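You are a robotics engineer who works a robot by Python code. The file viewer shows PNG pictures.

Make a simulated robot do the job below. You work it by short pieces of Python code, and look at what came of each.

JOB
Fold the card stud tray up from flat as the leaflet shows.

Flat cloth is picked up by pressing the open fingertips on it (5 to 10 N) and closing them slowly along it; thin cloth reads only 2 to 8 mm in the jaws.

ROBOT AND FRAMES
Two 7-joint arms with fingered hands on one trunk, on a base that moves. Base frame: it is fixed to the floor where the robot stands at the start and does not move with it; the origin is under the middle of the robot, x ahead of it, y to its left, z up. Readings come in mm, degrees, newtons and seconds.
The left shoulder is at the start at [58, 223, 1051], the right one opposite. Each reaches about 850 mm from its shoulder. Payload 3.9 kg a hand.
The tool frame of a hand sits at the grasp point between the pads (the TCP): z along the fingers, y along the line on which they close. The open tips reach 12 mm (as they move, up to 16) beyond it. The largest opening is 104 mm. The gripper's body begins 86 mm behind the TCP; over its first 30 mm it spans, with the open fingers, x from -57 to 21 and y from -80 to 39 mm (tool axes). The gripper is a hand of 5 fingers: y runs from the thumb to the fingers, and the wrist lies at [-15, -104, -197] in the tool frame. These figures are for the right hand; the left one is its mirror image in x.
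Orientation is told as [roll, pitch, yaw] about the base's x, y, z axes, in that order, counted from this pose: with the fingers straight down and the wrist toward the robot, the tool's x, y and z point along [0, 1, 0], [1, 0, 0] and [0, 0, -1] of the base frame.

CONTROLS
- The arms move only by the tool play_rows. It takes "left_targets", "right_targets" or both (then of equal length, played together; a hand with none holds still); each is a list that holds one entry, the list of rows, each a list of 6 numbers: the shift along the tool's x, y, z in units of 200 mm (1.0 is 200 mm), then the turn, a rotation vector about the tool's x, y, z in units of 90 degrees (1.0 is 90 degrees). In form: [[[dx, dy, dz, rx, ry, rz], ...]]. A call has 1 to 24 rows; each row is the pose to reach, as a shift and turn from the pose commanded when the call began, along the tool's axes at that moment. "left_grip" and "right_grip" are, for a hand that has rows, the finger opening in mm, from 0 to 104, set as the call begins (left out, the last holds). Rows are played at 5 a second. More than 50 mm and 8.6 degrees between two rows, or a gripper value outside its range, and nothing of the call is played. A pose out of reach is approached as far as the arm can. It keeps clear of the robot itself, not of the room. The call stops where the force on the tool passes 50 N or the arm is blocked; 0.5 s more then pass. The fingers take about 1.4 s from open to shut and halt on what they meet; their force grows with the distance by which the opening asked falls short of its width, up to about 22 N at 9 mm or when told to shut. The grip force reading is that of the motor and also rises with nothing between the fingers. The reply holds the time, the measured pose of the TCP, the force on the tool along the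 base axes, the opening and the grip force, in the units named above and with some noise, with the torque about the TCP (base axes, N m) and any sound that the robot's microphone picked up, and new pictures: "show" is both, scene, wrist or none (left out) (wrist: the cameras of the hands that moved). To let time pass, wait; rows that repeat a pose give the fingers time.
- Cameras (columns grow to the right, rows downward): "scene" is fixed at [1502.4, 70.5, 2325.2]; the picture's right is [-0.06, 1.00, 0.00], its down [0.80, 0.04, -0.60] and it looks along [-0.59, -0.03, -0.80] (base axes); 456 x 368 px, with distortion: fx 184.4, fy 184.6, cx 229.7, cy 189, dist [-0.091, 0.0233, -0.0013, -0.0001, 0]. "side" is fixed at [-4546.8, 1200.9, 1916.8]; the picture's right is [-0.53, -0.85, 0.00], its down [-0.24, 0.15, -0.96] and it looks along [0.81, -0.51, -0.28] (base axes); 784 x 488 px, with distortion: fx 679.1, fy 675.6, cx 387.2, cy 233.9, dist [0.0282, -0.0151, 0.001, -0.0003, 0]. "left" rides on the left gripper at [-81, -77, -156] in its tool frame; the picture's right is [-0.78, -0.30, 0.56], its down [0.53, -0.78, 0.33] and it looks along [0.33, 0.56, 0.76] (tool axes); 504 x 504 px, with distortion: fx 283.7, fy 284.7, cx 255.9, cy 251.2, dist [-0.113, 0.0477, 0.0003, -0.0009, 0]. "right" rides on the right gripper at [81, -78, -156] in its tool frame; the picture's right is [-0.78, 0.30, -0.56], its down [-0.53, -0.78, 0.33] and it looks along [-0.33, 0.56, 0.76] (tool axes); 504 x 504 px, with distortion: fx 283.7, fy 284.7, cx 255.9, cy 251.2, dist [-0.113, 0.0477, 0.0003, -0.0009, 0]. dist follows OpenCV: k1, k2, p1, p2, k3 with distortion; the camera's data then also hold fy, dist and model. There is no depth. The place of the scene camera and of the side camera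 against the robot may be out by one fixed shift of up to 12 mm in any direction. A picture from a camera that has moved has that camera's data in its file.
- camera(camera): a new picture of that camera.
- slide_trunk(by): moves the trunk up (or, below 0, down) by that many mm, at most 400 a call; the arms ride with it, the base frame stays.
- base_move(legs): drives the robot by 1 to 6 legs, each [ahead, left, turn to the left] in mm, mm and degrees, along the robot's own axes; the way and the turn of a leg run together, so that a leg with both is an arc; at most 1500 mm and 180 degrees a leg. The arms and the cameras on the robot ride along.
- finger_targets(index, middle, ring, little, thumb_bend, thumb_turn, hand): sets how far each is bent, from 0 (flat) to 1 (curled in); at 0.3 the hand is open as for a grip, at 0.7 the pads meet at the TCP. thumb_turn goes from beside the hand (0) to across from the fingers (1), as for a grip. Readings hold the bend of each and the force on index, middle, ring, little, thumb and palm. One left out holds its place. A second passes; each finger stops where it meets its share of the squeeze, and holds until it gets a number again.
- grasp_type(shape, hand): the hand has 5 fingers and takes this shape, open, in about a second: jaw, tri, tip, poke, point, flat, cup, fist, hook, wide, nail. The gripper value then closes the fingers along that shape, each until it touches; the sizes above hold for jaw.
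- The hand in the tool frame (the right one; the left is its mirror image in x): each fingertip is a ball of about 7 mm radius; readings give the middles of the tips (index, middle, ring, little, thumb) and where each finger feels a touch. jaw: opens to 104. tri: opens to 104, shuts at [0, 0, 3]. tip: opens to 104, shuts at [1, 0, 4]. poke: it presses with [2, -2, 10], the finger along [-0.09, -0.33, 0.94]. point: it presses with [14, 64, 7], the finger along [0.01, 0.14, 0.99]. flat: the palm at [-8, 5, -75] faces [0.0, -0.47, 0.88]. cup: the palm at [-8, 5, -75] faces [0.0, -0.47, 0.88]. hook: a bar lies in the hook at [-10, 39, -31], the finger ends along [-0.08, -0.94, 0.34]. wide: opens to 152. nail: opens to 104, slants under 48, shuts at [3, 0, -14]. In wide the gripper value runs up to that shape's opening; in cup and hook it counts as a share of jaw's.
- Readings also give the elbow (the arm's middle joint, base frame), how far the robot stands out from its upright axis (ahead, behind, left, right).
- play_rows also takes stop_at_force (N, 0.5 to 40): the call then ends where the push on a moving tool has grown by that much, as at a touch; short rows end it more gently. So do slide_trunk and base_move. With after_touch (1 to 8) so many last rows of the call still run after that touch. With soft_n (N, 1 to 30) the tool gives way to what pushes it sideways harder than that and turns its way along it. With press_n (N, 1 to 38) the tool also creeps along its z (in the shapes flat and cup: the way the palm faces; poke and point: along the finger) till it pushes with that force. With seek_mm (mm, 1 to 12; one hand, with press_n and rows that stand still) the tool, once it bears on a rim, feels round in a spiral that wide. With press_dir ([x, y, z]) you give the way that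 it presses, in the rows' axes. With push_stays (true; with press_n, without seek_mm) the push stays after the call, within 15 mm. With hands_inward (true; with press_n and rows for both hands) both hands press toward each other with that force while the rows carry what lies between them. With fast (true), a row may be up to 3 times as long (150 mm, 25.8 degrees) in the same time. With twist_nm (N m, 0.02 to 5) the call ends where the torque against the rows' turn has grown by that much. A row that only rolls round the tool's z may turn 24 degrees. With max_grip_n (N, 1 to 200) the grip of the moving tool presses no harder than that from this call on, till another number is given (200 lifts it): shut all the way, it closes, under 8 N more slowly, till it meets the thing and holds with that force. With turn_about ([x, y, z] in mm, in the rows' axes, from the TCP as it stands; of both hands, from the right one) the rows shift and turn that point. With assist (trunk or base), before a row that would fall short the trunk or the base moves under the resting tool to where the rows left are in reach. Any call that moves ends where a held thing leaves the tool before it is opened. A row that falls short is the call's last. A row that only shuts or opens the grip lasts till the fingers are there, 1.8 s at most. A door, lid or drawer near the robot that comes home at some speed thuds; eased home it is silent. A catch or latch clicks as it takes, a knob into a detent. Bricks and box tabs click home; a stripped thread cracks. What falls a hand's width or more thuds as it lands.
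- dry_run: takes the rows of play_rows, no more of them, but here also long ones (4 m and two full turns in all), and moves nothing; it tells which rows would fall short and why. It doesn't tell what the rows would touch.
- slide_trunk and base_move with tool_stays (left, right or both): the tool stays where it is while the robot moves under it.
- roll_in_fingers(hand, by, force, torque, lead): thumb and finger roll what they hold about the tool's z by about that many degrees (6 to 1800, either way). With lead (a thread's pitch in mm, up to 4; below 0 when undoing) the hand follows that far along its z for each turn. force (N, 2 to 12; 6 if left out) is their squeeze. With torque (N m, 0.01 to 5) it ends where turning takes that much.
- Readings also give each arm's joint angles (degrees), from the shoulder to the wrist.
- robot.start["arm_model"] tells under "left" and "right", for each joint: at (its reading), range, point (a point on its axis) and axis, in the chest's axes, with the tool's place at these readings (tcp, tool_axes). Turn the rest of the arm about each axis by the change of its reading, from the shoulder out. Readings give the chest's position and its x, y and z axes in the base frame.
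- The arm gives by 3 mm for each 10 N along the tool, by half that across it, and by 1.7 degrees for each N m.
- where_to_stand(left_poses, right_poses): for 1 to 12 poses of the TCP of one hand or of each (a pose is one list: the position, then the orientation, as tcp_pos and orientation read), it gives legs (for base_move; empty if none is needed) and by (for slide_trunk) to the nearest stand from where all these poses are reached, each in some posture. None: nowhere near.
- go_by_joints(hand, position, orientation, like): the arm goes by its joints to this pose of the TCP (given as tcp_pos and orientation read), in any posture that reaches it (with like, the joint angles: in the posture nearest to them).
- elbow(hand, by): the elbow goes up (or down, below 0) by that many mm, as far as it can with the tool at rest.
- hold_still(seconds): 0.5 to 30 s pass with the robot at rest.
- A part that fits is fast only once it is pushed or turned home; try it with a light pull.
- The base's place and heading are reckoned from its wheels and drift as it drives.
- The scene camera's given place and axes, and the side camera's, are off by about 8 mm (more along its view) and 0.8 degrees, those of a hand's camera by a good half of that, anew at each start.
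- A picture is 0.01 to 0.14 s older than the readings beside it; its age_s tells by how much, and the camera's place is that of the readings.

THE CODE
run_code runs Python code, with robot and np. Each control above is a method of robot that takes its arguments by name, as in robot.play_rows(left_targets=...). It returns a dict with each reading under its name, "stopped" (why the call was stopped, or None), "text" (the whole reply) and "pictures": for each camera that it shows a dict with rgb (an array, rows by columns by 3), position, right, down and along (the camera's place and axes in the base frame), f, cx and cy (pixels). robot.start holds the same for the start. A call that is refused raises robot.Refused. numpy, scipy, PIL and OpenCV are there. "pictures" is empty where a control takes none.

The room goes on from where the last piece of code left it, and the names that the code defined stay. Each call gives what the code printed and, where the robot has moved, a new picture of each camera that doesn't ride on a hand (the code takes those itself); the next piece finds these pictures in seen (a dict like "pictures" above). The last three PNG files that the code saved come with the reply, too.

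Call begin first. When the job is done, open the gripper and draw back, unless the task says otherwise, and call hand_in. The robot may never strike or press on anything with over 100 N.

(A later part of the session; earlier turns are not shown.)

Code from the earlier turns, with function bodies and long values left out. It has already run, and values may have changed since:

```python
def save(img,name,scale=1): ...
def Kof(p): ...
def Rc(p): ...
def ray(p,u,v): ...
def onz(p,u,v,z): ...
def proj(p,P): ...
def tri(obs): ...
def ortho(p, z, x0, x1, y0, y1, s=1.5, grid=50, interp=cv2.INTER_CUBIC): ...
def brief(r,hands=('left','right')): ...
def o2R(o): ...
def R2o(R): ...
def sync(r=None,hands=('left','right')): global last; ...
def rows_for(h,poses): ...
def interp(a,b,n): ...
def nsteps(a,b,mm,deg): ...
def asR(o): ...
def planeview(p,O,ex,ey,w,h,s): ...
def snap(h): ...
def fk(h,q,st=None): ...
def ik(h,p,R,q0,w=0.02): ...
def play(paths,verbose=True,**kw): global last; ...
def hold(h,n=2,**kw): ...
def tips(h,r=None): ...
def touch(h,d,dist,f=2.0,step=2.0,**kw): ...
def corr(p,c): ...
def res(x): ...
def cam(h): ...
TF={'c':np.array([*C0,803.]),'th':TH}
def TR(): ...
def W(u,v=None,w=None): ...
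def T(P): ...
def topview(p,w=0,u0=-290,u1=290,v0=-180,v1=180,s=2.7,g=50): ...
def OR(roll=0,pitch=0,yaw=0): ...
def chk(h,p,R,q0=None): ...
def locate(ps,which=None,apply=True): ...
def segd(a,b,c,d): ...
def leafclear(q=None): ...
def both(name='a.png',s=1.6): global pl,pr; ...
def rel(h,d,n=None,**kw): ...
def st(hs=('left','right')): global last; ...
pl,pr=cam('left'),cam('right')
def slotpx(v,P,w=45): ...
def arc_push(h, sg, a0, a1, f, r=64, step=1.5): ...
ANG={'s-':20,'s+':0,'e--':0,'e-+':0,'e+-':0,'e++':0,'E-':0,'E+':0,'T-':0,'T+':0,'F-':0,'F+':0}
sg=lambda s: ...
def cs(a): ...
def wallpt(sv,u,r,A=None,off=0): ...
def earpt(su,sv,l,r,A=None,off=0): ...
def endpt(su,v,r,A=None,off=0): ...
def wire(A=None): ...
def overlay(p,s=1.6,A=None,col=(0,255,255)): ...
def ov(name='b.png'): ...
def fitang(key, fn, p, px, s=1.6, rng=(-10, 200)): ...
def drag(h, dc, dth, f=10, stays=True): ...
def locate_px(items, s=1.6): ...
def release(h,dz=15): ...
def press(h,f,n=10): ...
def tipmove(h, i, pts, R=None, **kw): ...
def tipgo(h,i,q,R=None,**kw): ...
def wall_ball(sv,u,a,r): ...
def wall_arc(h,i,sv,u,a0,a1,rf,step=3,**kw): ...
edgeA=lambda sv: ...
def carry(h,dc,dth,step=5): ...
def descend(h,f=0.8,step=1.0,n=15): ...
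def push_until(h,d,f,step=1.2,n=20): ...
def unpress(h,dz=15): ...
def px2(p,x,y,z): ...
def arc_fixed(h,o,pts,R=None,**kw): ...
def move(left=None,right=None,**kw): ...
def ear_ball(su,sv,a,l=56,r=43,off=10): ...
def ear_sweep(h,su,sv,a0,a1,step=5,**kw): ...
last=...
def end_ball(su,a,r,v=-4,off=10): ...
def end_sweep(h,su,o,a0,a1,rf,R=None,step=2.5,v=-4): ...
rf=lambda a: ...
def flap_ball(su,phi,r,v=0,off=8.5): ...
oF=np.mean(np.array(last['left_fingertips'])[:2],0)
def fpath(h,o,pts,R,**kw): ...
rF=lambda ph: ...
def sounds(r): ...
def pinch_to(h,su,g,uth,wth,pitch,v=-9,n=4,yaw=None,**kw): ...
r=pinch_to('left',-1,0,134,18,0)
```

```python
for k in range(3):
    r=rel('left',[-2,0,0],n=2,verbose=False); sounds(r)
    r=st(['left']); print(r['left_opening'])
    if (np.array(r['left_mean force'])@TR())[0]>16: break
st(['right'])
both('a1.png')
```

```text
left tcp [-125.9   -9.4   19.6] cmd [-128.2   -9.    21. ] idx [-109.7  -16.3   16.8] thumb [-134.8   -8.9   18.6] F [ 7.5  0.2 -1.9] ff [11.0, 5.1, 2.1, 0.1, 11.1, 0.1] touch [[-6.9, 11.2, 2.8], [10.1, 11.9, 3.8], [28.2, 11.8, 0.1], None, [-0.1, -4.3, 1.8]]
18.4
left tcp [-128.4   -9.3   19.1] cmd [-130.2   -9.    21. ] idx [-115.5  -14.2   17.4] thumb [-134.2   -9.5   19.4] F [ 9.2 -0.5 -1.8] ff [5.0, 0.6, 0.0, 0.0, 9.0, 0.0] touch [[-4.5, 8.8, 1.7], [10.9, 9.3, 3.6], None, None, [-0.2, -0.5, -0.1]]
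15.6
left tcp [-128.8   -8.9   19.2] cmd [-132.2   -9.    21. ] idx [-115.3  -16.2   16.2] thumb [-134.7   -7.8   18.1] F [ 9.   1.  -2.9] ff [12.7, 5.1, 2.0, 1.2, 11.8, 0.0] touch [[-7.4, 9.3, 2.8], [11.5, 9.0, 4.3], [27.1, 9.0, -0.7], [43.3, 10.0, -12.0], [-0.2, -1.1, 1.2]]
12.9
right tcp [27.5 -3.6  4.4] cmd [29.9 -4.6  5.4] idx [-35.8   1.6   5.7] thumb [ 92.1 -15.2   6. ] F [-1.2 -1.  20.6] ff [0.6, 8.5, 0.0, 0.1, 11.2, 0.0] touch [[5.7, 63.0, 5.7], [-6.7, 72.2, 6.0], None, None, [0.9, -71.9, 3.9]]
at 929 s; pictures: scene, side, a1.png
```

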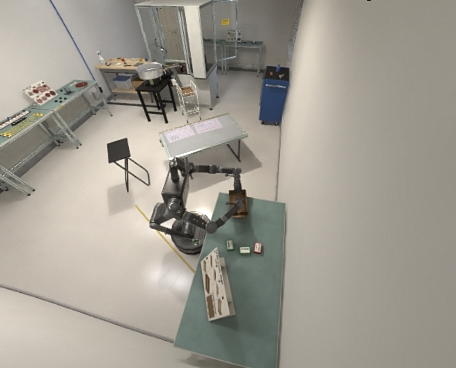

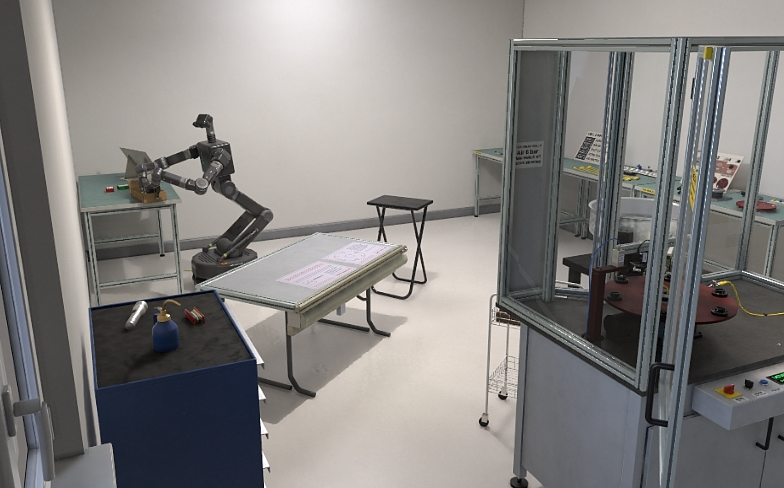

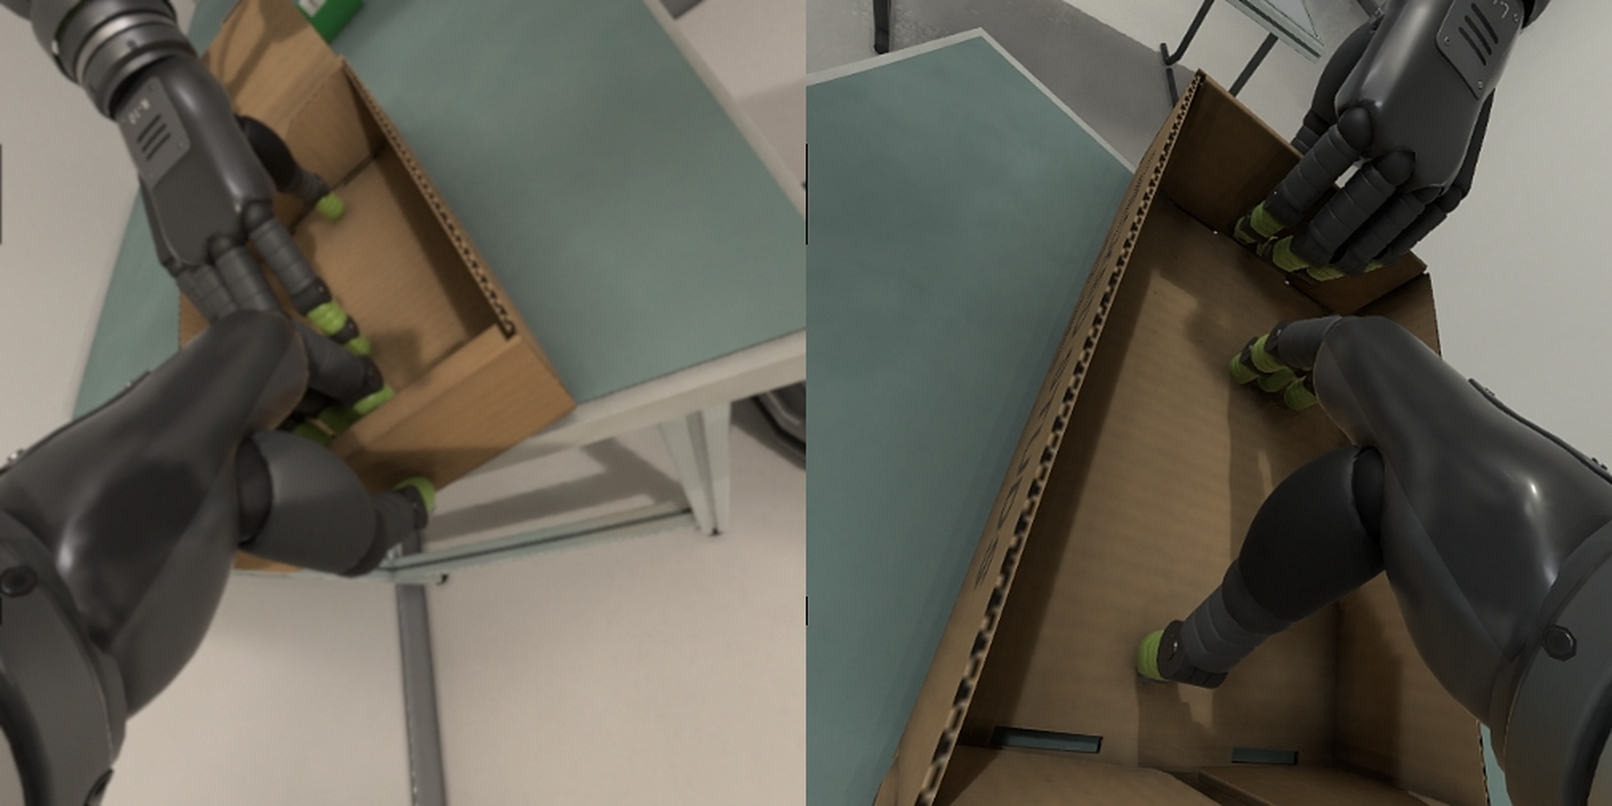

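```python
print(last['text'])
r=rel('left',[3,0,-2],n=3,verbose=False); sounds(r); st(['left'])
r=hold('left',4,left_grip=40); sounds(r); st(['left'])
r=rel('left',[0,0,45],verbose=False); sounds(r); st(['left'])
both('a1.png')
save(pr['rgb'][20:240,190:430],'a2.png',4)
```

```text
clock: 928.5
left_tcp_pos: [357.9, 28.6, 822.2]
left_orientation: [0.0, 0.2, 9.9]
left_contact_force: [9.4, 1.8, -3.0]
left_mean force: [9.05, 2.62, -3.05]
left_ft_torque: [0.0, -0.05, -0.07]
left_opening: 12.9
left_grasp_force: 22.2
left_shape: jaw
left_bend: [0.67, 0.65, 0.65, 0.66, 0.67, 1.0]
left_finger forces: [12.9, 5.1, 1.9, 1.2, 11.8, 0.0]
left_fingertips: [[-7.2, 13.5, 3.0], [10.6, 14.1, 4.3], [26.8, 13.6, -1.2], [42.7, 13.8, -12.0], [1.1, -5.9, 1.1]]
left_touch: [[-6.7, 8.9, 2.3], [11.1, 9.1, 4.3], [27.4, 8.8, -0.5], [42.9, 9.2, -12.2], [-0.4, -1.3, 1.5]]
left_joint angles: [56.5, 30.8, -34.1, 83.0, 79.7, -90.3, -51.8]
left_elbow: [161.7, -244.2, 921.4]
right_tcp_pos: [510.7, 61.6, 807.4]
right_orientation: [-0.6, -0.9, -179.7]
right_contact_force: [-0.7, -1.1, 20.9]
right_mean force: [-1.05, -1.19, 20.56]
right_still pressing with: 20
right_ft_torque: [0.02, -0.14, -0.04]
right_opening: 119.5
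right_grasp_force: 3.5
right_shape: wide
right_bend: [0.29, 0.25, 0.25, 0.22, 0.08, 0.97]
right_finger forces: [0.6, 8.5, 0.0, 0.1, 11.2, 0.0]
right_fingertips: [[5.8, 63.2, -0.4], [-10.8, 69.0, -1.0], [-27.1, 66.5, -4.2], [-43.2, 63.0, -23.2], [0.3, -65.6, -2.6]]
right_touch: [[5.7, 63.0, 5.7], [-6.7, 72.2, 6.0], -, -, [0.9, -71.9, 3.9]]
right_joint angles: [76.4, 19.7, -71.5, 72.1, 92.1, -64.4, -42.0]
right_elbow: [848.2, -118.6, 988.4]
trunk travel left (down, up): [-212.0, 179.0]
robot x, y, heading: [565.4, -482.6, 94.4]
stands out: [614.0, 410.0, 459.0, 393.0]
chest position: [562.3, -482.6, 1095.5]
chest axes: [[-0.0803, 0.9899, -0.1165], [-0.9967, -0.0808, 0.0005], [-0.0089, 0.1161, 0.9932]]
left tcp [-128.2   -8.9   18.9] cmd [-129.2   -9.    19. ] idx [-116.6  -16.    17.4] thumb [-134.1   -7.8   17.8] F [6.3 0.3 0.1] ff [10.9, 4.7, 2.6, 1.0, 12.6, 0.1] touch [[-6.7, 7.8, 1.8], [10.8, 7.7, 3.6], [26.9, 8.0, -1.0], [43.1, 7.8, -12.1], [0.2, -1.1, 0.9]]
   >> heard: click, click, click, click
left tcp [-127.4   -8.5   20.5] cmd [-129.2   -9.    19. ] idx [-101.   -14.6   16.4] thumb [-155.5   -8.8   17.8] F [-0.3 -0.3  0.1] ff [0.1, 0.1, 0.0, 0.1, 0.1, 0.1] touch None
left tcp [-129.8   -8.3   64.2] cmd [-129.2   -9.    64. ] idx [-103.4  -14.5   60.1] thumb [-157.9   -8.7   61.5] F [-0.1  0.   0. ] ff [0.0, 0.0, 0.1, 0.0, 0.1, 0.1] touch None
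at 935 s; pictures: scene, side, a1.png, a2.png
```

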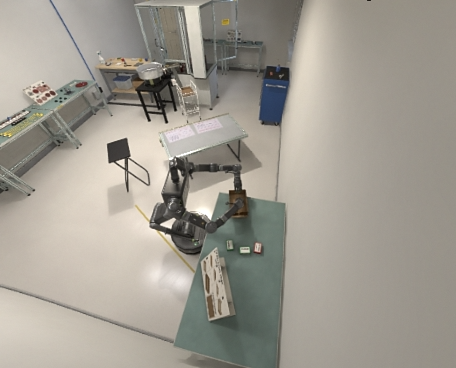

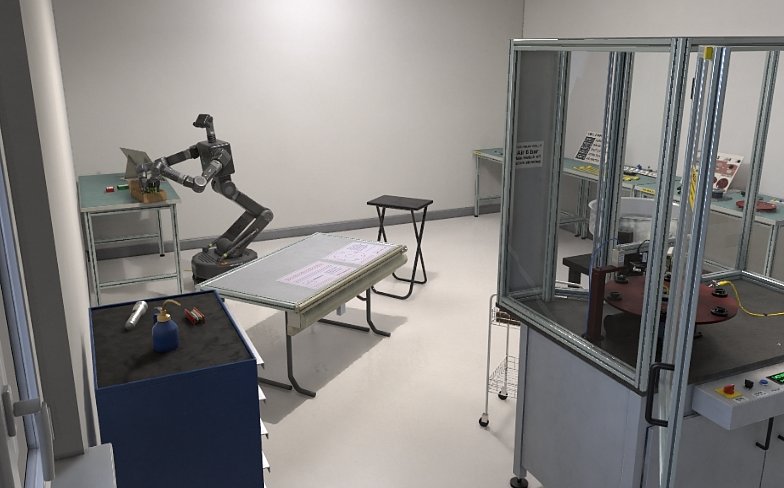

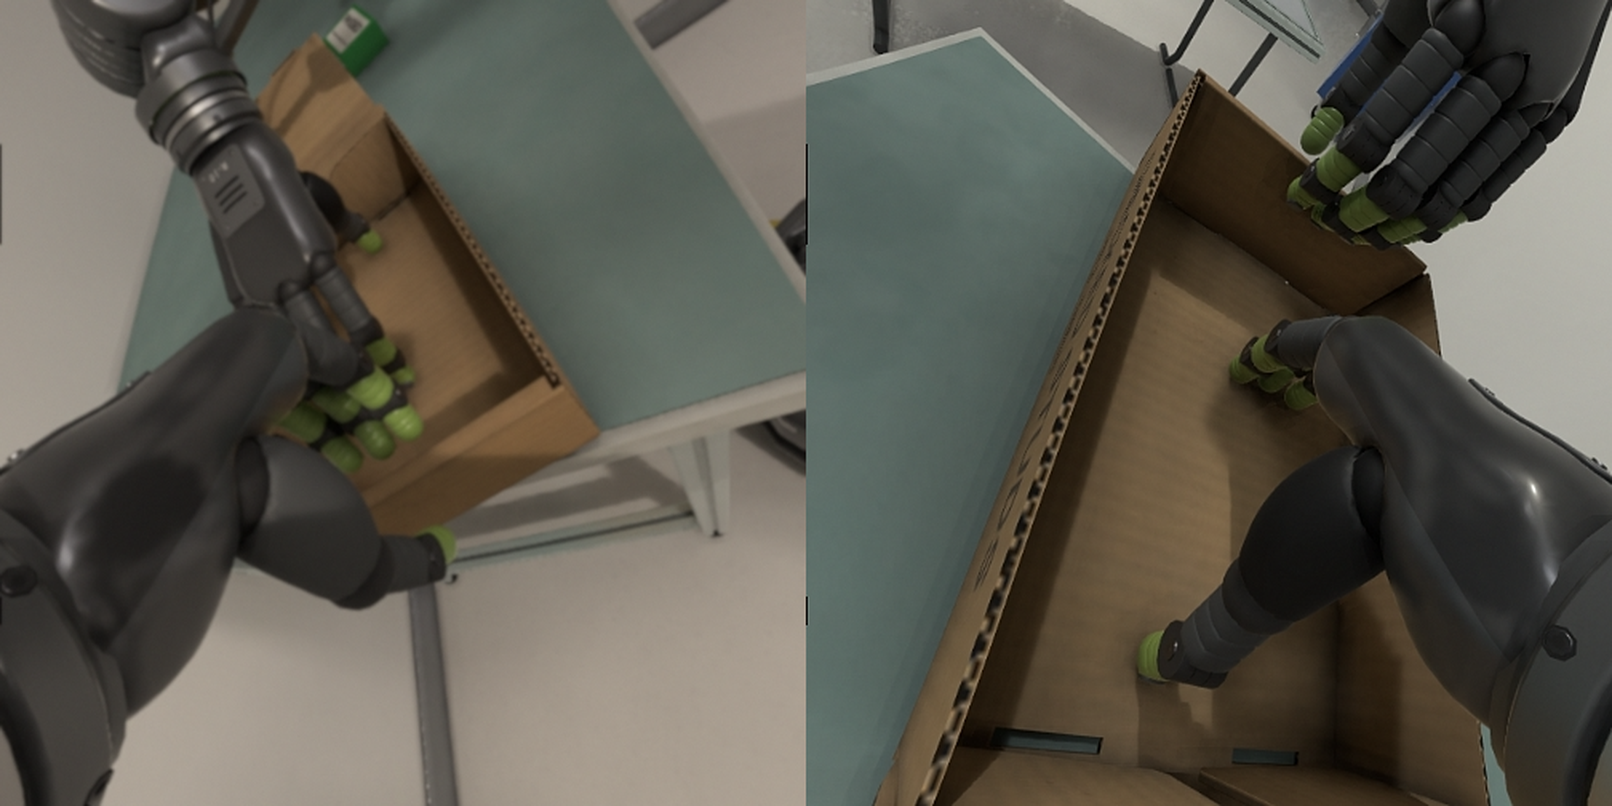

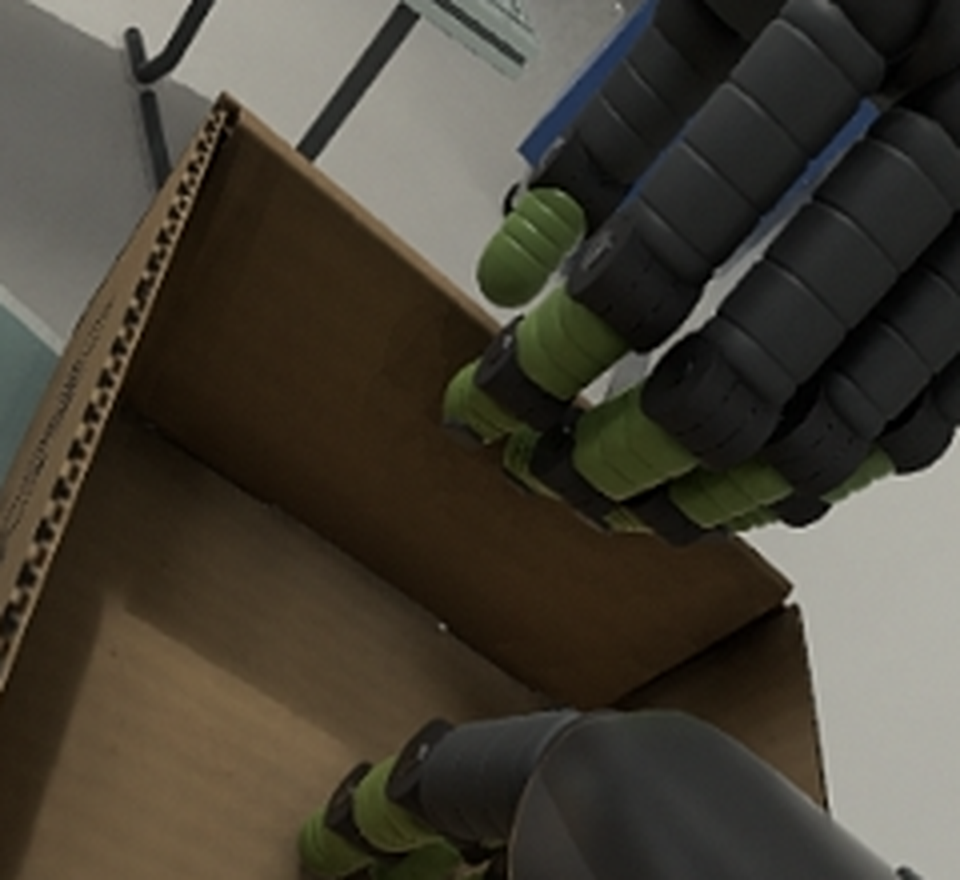

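```python
r=rel('left',[0,0,70],verbose=False)
unpress('right',30)
st()
r=rel('right',[-10,0,135],verbose=False); print(r['stopped'])
st()
print(leafclear())
both('a1.png')
```

```text
t 938.7 stopped: stopped in row 3 (right hand): the held thing left the tool; the commanded pose is now the measured one
  right [513.1  60.4 822.2] [  -0.3   -0.3 -179.6] F [-1.1  0.1  0.5] open 116.8 ff [0.0, 0.0, 0.0, 0.1, 0.0, 0.0]
left tcp [-131.7   -8.4  133.5] cmd [-129.2   -9.   134. ] idx [-105.4  -14.5  129.4] thumb [-159.8   -8.7  130.8] F [-0.3 -0.5  0.2] ff [0.1, 0.0, 0.0, 0.1, 0.0, 0.0] touch None
right tcp [30.4 -5.7 48.9] cmd [30.5 -5.8 49. ] idx [-34.5  -0.8  50.7] thumb [ 96.2 -16.9  50.4] F [-0.2 -0.1 -0.2] ff [0.0, 0.0, 0.0, 0.0, 0.0, 0.0] touch None
None
left tcp [-131.8   -8.4  133.4] cmd [-129.2   -9.   134. ] idx [-105.5  -14.5  129.3] thumb [-159.9   -8.7  130.7] F [0.3 0.2 0.2] ff [0.0, 0.0, 0.1, 0.0, 0.0, 0.0] touch None
right tcp [ 21.1  -5.9 183.8] cmd [ 20.5  -5.8 184. ] idx [-43.8  -0.9 185.6] thumb [ 86.8 -17.  185.3] F [-0.1 -0.2 -0.1] ff [0.0, 0.1, 0.1, 0.1, 0.0, 0.1] touch None
198
at 945 s; pictures: scene, side, a1.png
```

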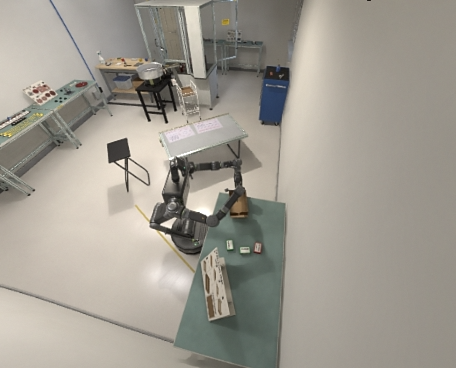

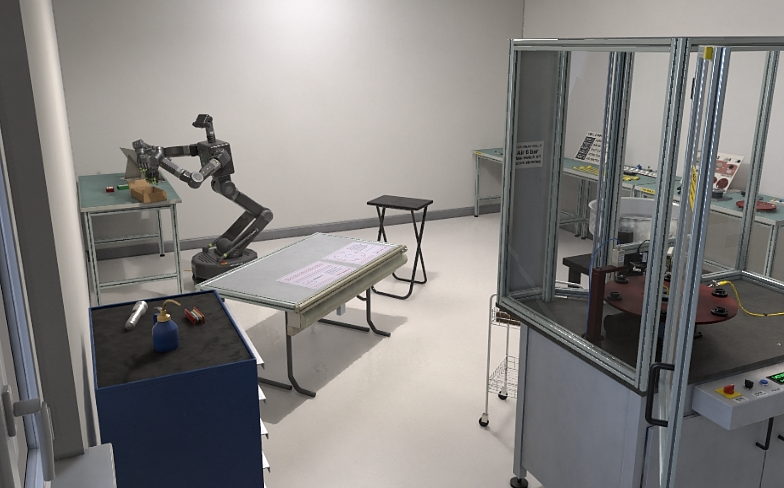

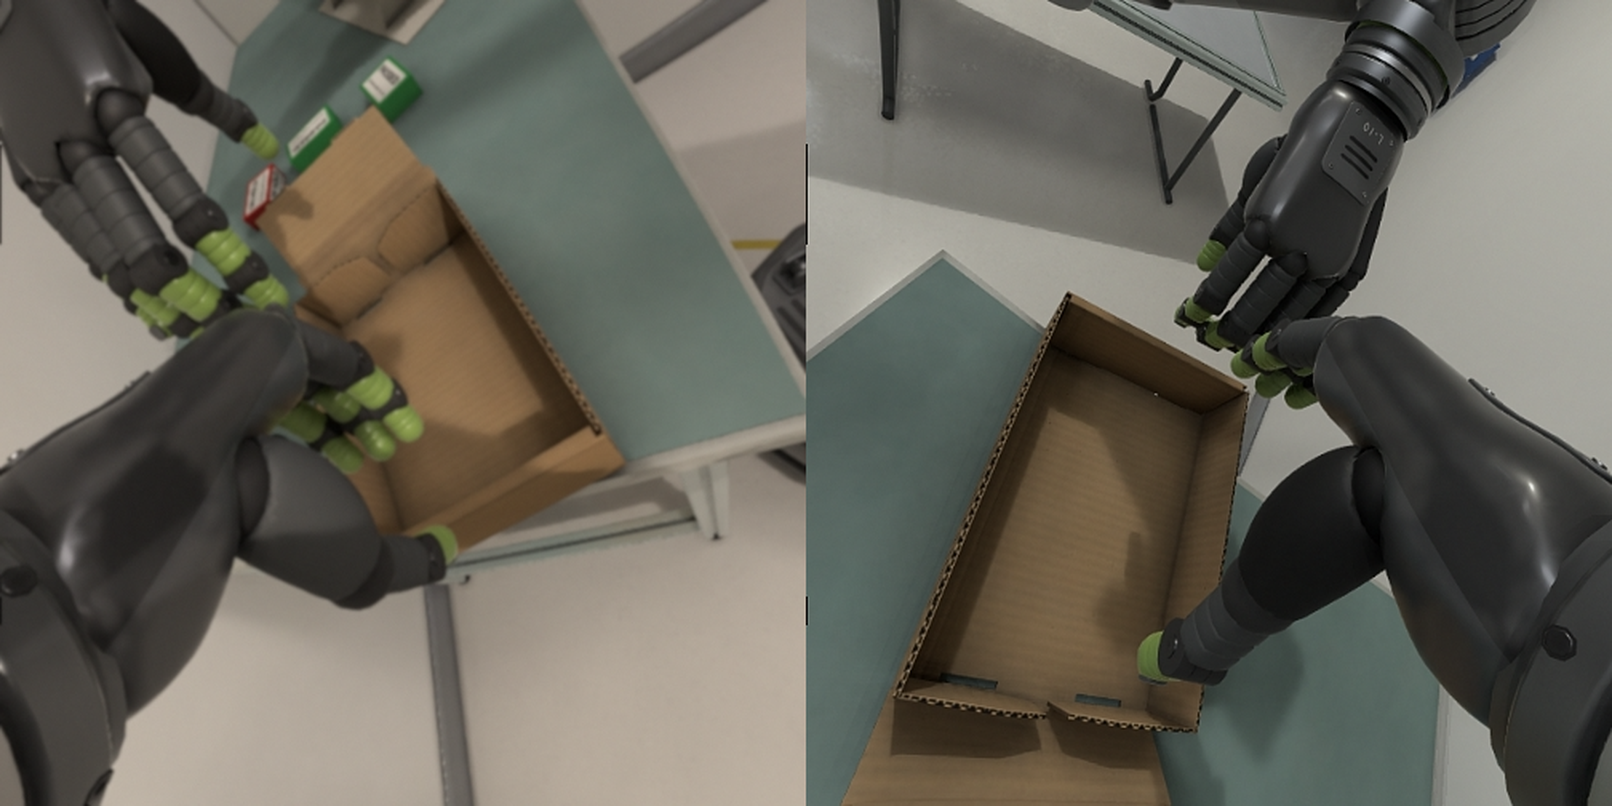

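```python
print(ANG, TF)
ANG.update({'E-':90,'T-':90,'F-':90})
ov('b.png')
oFr=np.array([-2.5,23.5,4.0])
RJr=OR(0,-15,180)
q=last['right_joint angles']
for qq in [np.array([235,-6,180]),end_ball(1,44,120,-6),end_ball(1,88,120,-6),flap_ball(1,88,33,-6)]:
    p=W(qq)-RJr@oFr; s=chk('right',p,RJr,q); q=s[0]; print(qq.round(),s,leafclear(q))
print(oF)
```

```text
{'s-': 88, 's+': 87, 'e--': 90, 'e-+': 88, 'e+-': 90, 'e++': 88, 'E-': 90, 'E+': 59, 'T-': 90, 'T+': 0, 'F-': 90, 'F+': 0} {'c': array([483. ,  60.3, 803. ]), 'th': np.float64(10.235905274419993)}
[235  -6 180] (array([ 85.,  37., -51.,  55., 115., -99., -71.]), np.float64(0.0), array([ 943., -143., 1050.])) 98
[222.  -6.  76.] (array([ 74.,  37., -52.,  57., 113., -91., -79.]), np.float64(0.0), array([ 943., -155., 1000.])) 107
[143.  -6. 120.] (array([ 77.,  33., -53.,  67., 112., -86., -66.]), np.float64(0.0), array([ 923., -141., 1008.])) 134
[92. -6. 77.] (array([ 73.,  29., -55.,  69., 109., -79., -65.]), np.float64(0.0), array([ 902., -139.,  985.])) 151
[ 2.9 22.8  3.5]
at 945 s; pictures: b.png
```

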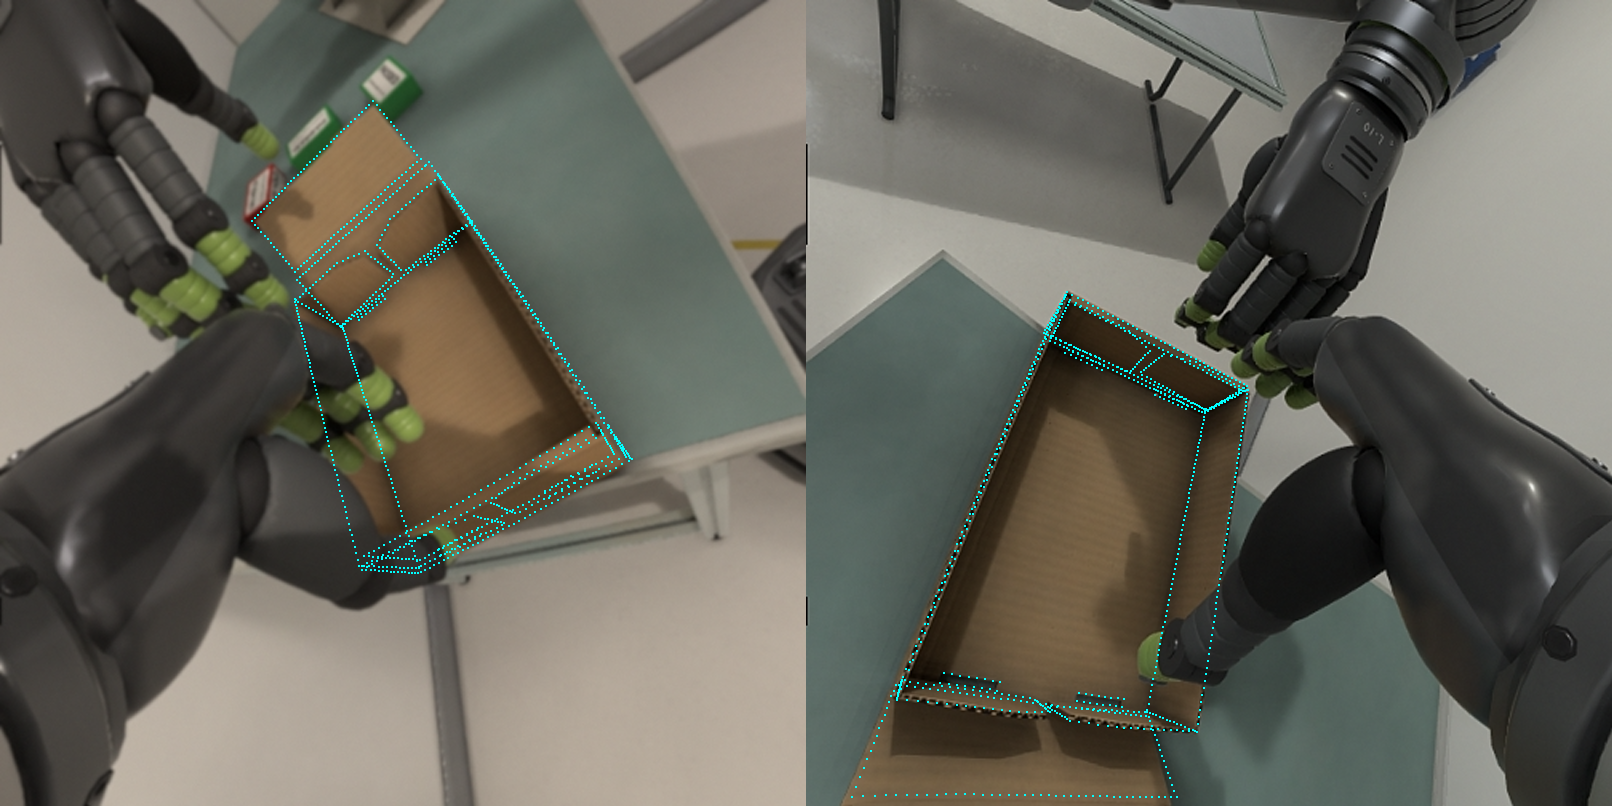

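```python
r=robot.grasp_type(shape='jaw',hand='right'); last=r
hold('right',5,right_grip=32)
r=st(['right']); ft=np.array(r['right_fingertips']); oFr=(ft[0]+ft[1])/2; print(oFr)
R0=OR(0,-8,180)
for qq in [(100,-6,175),(170,-6,165)]:
    r=move(right=(W(qq)-R0@oFr,R0),verbose=False); print(r['stopped'],r['right_elbow'],r['right_joint angles'],leafclear())
r=robot.grasp_type(shape='wide',hand='left'); last=r
r=move(left=(W(-28,-5,134),OR(0,-0.5,10)),verbose=False,left_grip=118); print(r['stopped'])
st()
both('a1.png')
```

```text
right tcp [ 21.2  -5.9 183.7] cmd [ 20.5  -5.8 184. ] idx [ -2.5  -7.6 179.3] thumb [ 45.5 -10.1 180.5] F [-0.3 -0.4 -0. ] ff [0.1, 0.0, 0.1, 0.0, 0.0, 0.0] touch None
[-2.9 23.1  4.5]
None [897.3, -121.3, 1050.7] [86.9, 28.7, -57.4, 69.7, 109.2, -86.8, -54.1] 147
None [928.9, -133.1, 1050.9] [86.3, 34.5, -56.7, 66.2, 111.7, -91.1, -61.7] 126
None
left tcp [-31.   -4.5 133.4] cmd [-28.  -5. 134.] idx [ 33.7   0.4 134.5] thumb [-96.3 -16.3 135.8] F [-0.3 -0.4 -0. ] ff [0.1, 0.0, 0.0, 0.0, 0.0, 0.0] touch None
right tcp [195.   -8.8 167.7] cmd [193.5  -8.8 166.2] idx [171.6 -14.5 166.5] thumb [219.   -8.9 161.1] F [-0.3 -0.3 -0.4] ff [0.0, 0.0, 0.1, 0.0, 0.0, 0.0] touch None
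at 956 s; pictures: scene, side, a1.png
```

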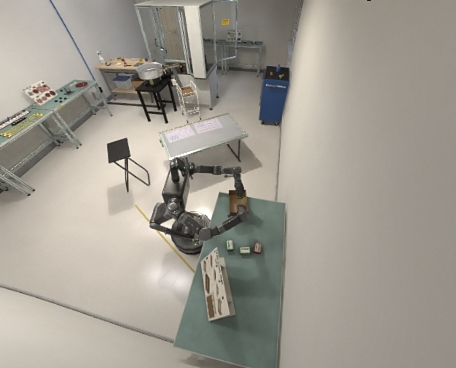

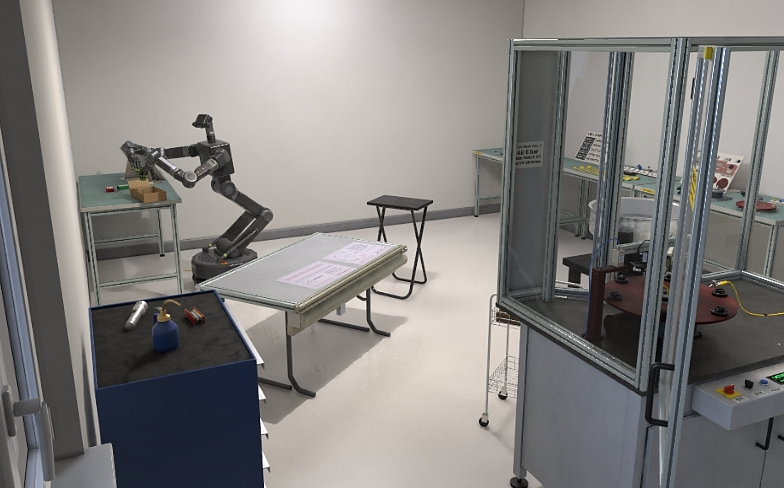

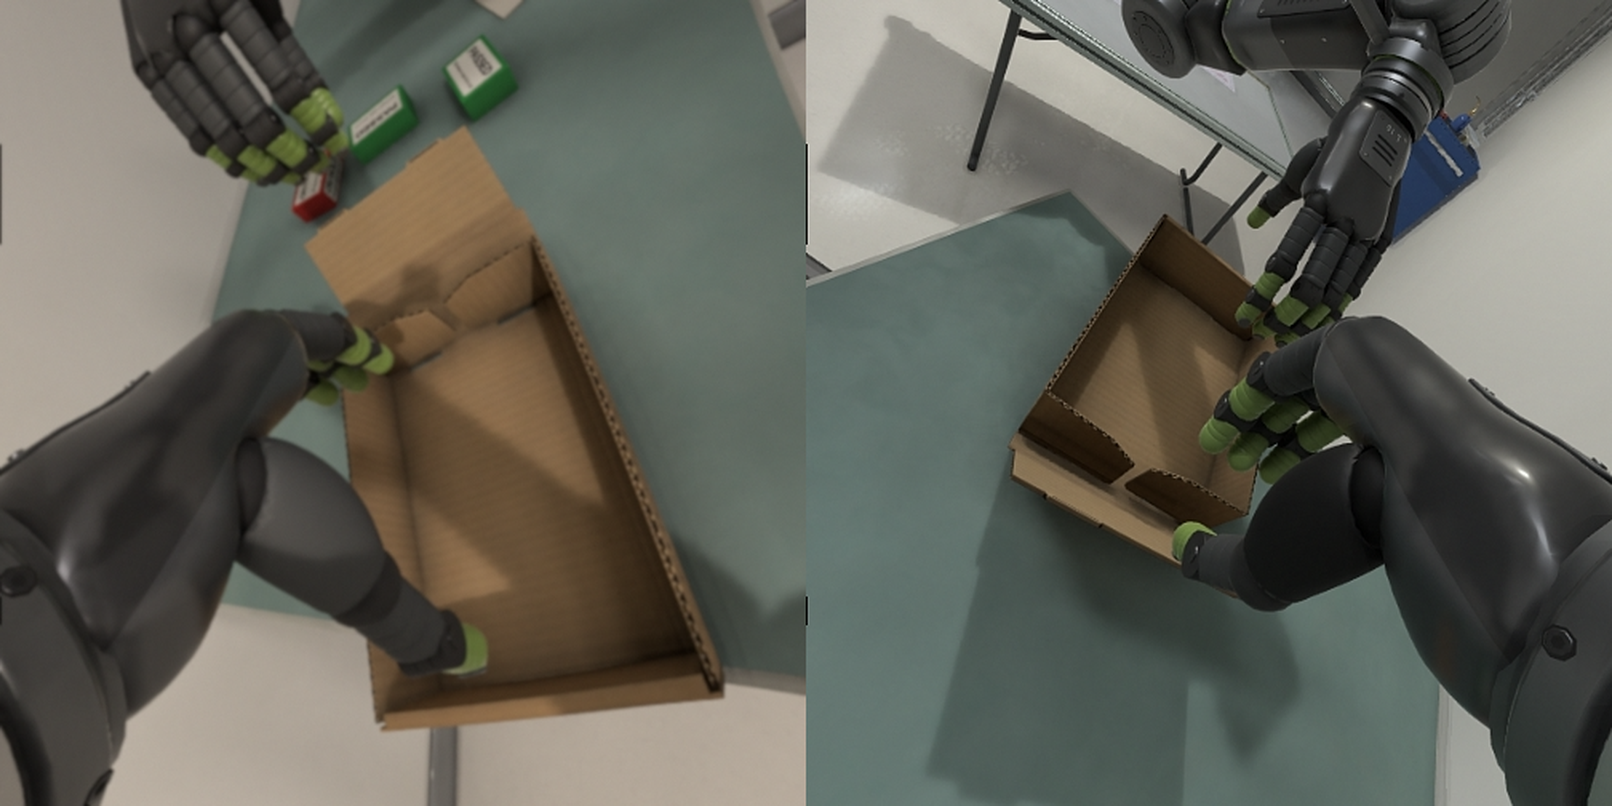

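```python
r=move(left=(W(-26,-5,14),OR(0,-0.5,10)),mm=20,verbose=False); print(r['stopped']); st(['left'])
press('left',20,14)
r=move(right=(W(218,-6,135)-R0@oFr,R0),verbose=False); print(r['stopped'],r['right_elbow'],leafclear())
r=move(right=(W(222,-6,100)-RJr@oFr,RJr),mm=12,verbose=False); print(r['stopped'],r['right_elbow'],leafclear())
st(['right'])
both('a1.png')
```

```text
None
left tcp [-29.   -5.3  13.1] cmd [-26.  -5.  14.] idx [35.7 -0.5 14.2] thumb [-94.3 -17.   15.5] F [ 0.4 -0.1  0.1] ff [0.0, 0.0, 0.0, 0.1, 0.0, 0.0] touch None
left tcp [-28.6  -4.2   5.8] cmd [-28.9  -4.2   5.6] idx [33.6 -0.5  7. ] thumb [-93.7 -14.7   6.5] F [-3.8 -2.5 21.1] ff [0.7, 9.9, 0.0, 0.1, 10.7, 0.0] touch [[-6.9, 61.4, 6.4], [7.3, 68.5, 6.2], None, None, [-3.3, -71.9, 3.6]]
None [942.0, -141.8, 1040.9] 111
None [942.9, -153.8, 1010.3] 105
right tcp [243.9  -8.9  96.9] cmd [245.4  -8.8  98.4] idx [220.5 -14.6  98.5] thumb [266.9  -9.   87.5] F [-0.1 -0.2 -0.3] ff [0.0, 0.0, 0.0, 0.0, 0.0, 0.0] touch None
at 965 s; pictures: scene, side, a1.png
```

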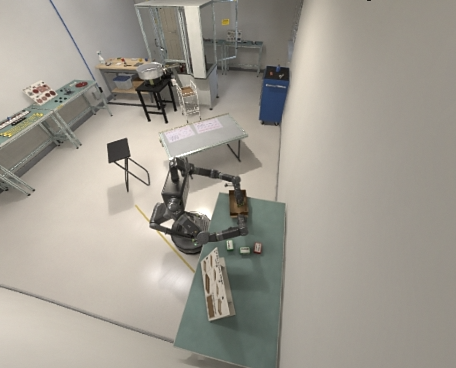

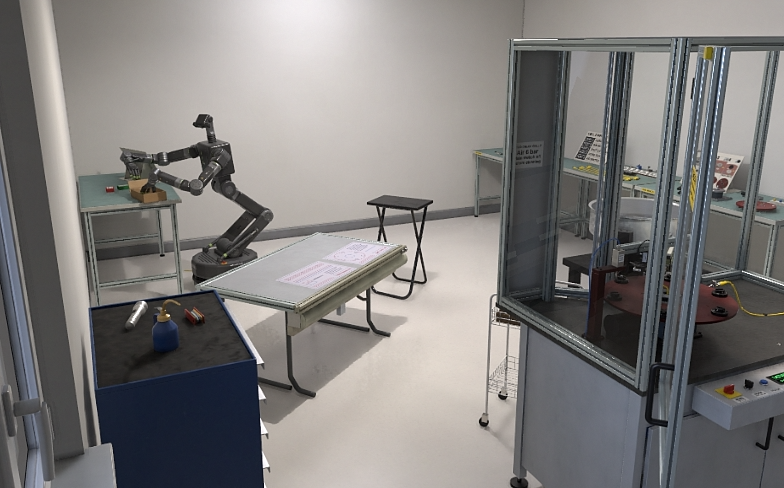

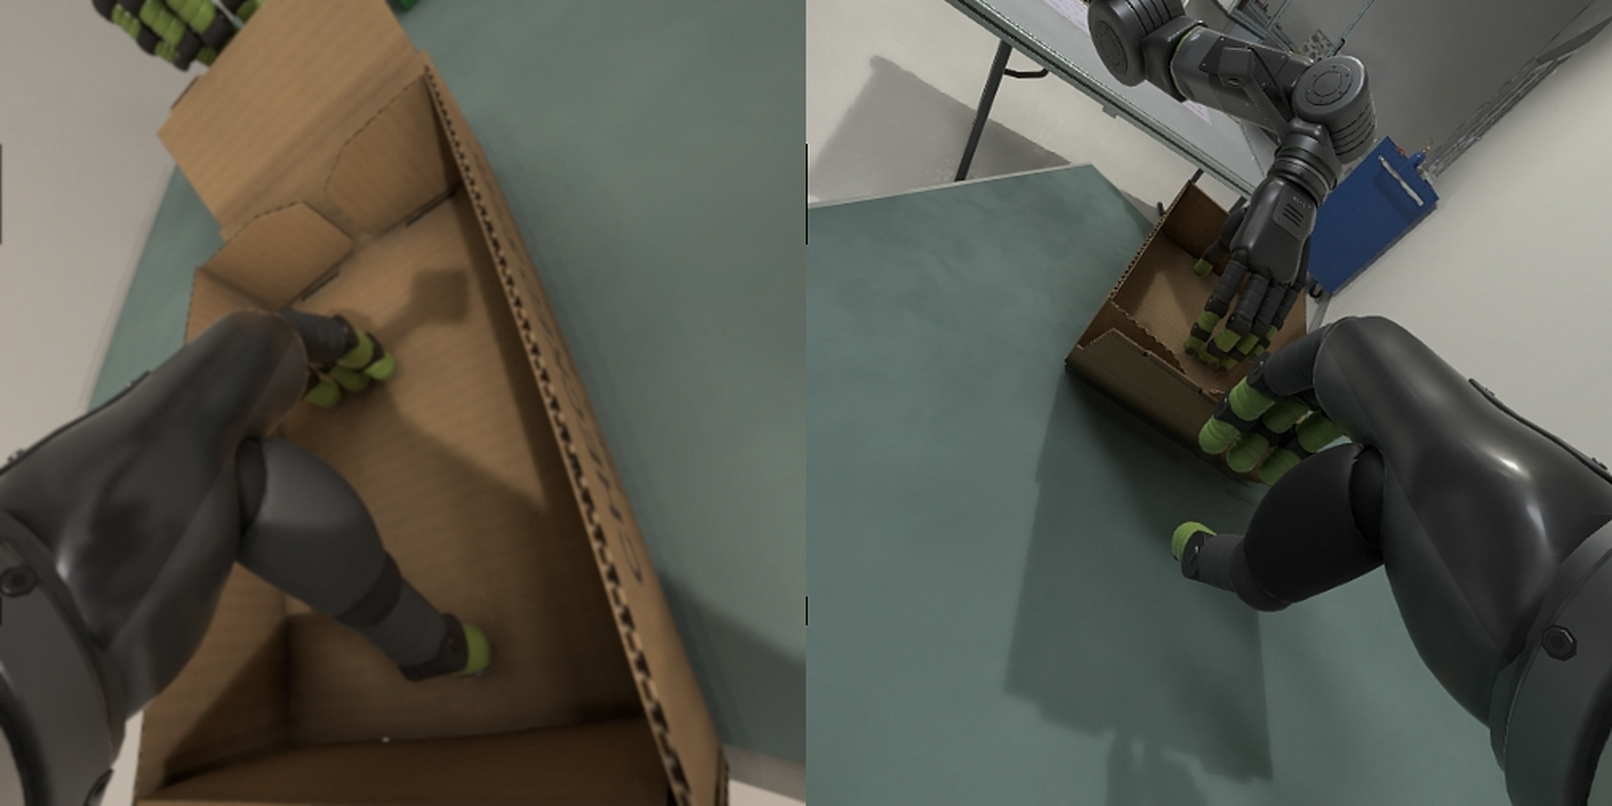

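```python
r=fpath('right',oFr,[end_ball(1,a,120,-6) for a in (50,54,58,62,66,70,74,78,82,85,88)],RJr); print(r['stopped']); st(['right']); print(leafclear())
both('a1.png')
r=fpath('right',oFr,[flap_ball(1,ph,rF(ph),-6) for ph in np.linspace(0,48,7)],RJr); print(r['stopped']); st()
both('a2.png')
```

```text
None
right tcp [166.4  -8.3 117.8] cmd [166.6  -8.8 118. ] idx [143.1 -14.  119.5] thumb [189.5  -8.2 108.3] F [ 0.2 -0.5  1.4] ff [0.0, 1.2, 0.0, 0.0, 0.0, 0.1] touch [None, [-12.4, 39.1, 2.1], None, None, None]
133
None
left tcp [-26.6  -4.8   4.3] cmd [-28.9  -4.2   5.6] idx [35.2 -0.4  5.8] thumb [-92.7 -15.5   5.2] F [-2.3 -1.8 20.5] ff [0.4, 10.7, 0.1, 0.0, 9.3, 0.0] touch [[-5.9, 62.2, 6.1], [7.2, 67.7, 6.4], None, None, [-3.3, -72.0, 4.2]]
right tcp [122.2 -10.2 103. ] cmd [123.5  -8.9 102.1] idx [100.  -16.  104.6] thumb [145.2 -10.3  93.5] F [1.4 0.7 2.9] ff [3.1, 0.1, 0.0, 0.0, 0.0, 0.0] touch [[6.9, 22.9, 12.4], None, None, None, None]
at 971 s; pictures: scene, side, a1.png, a2.png
```

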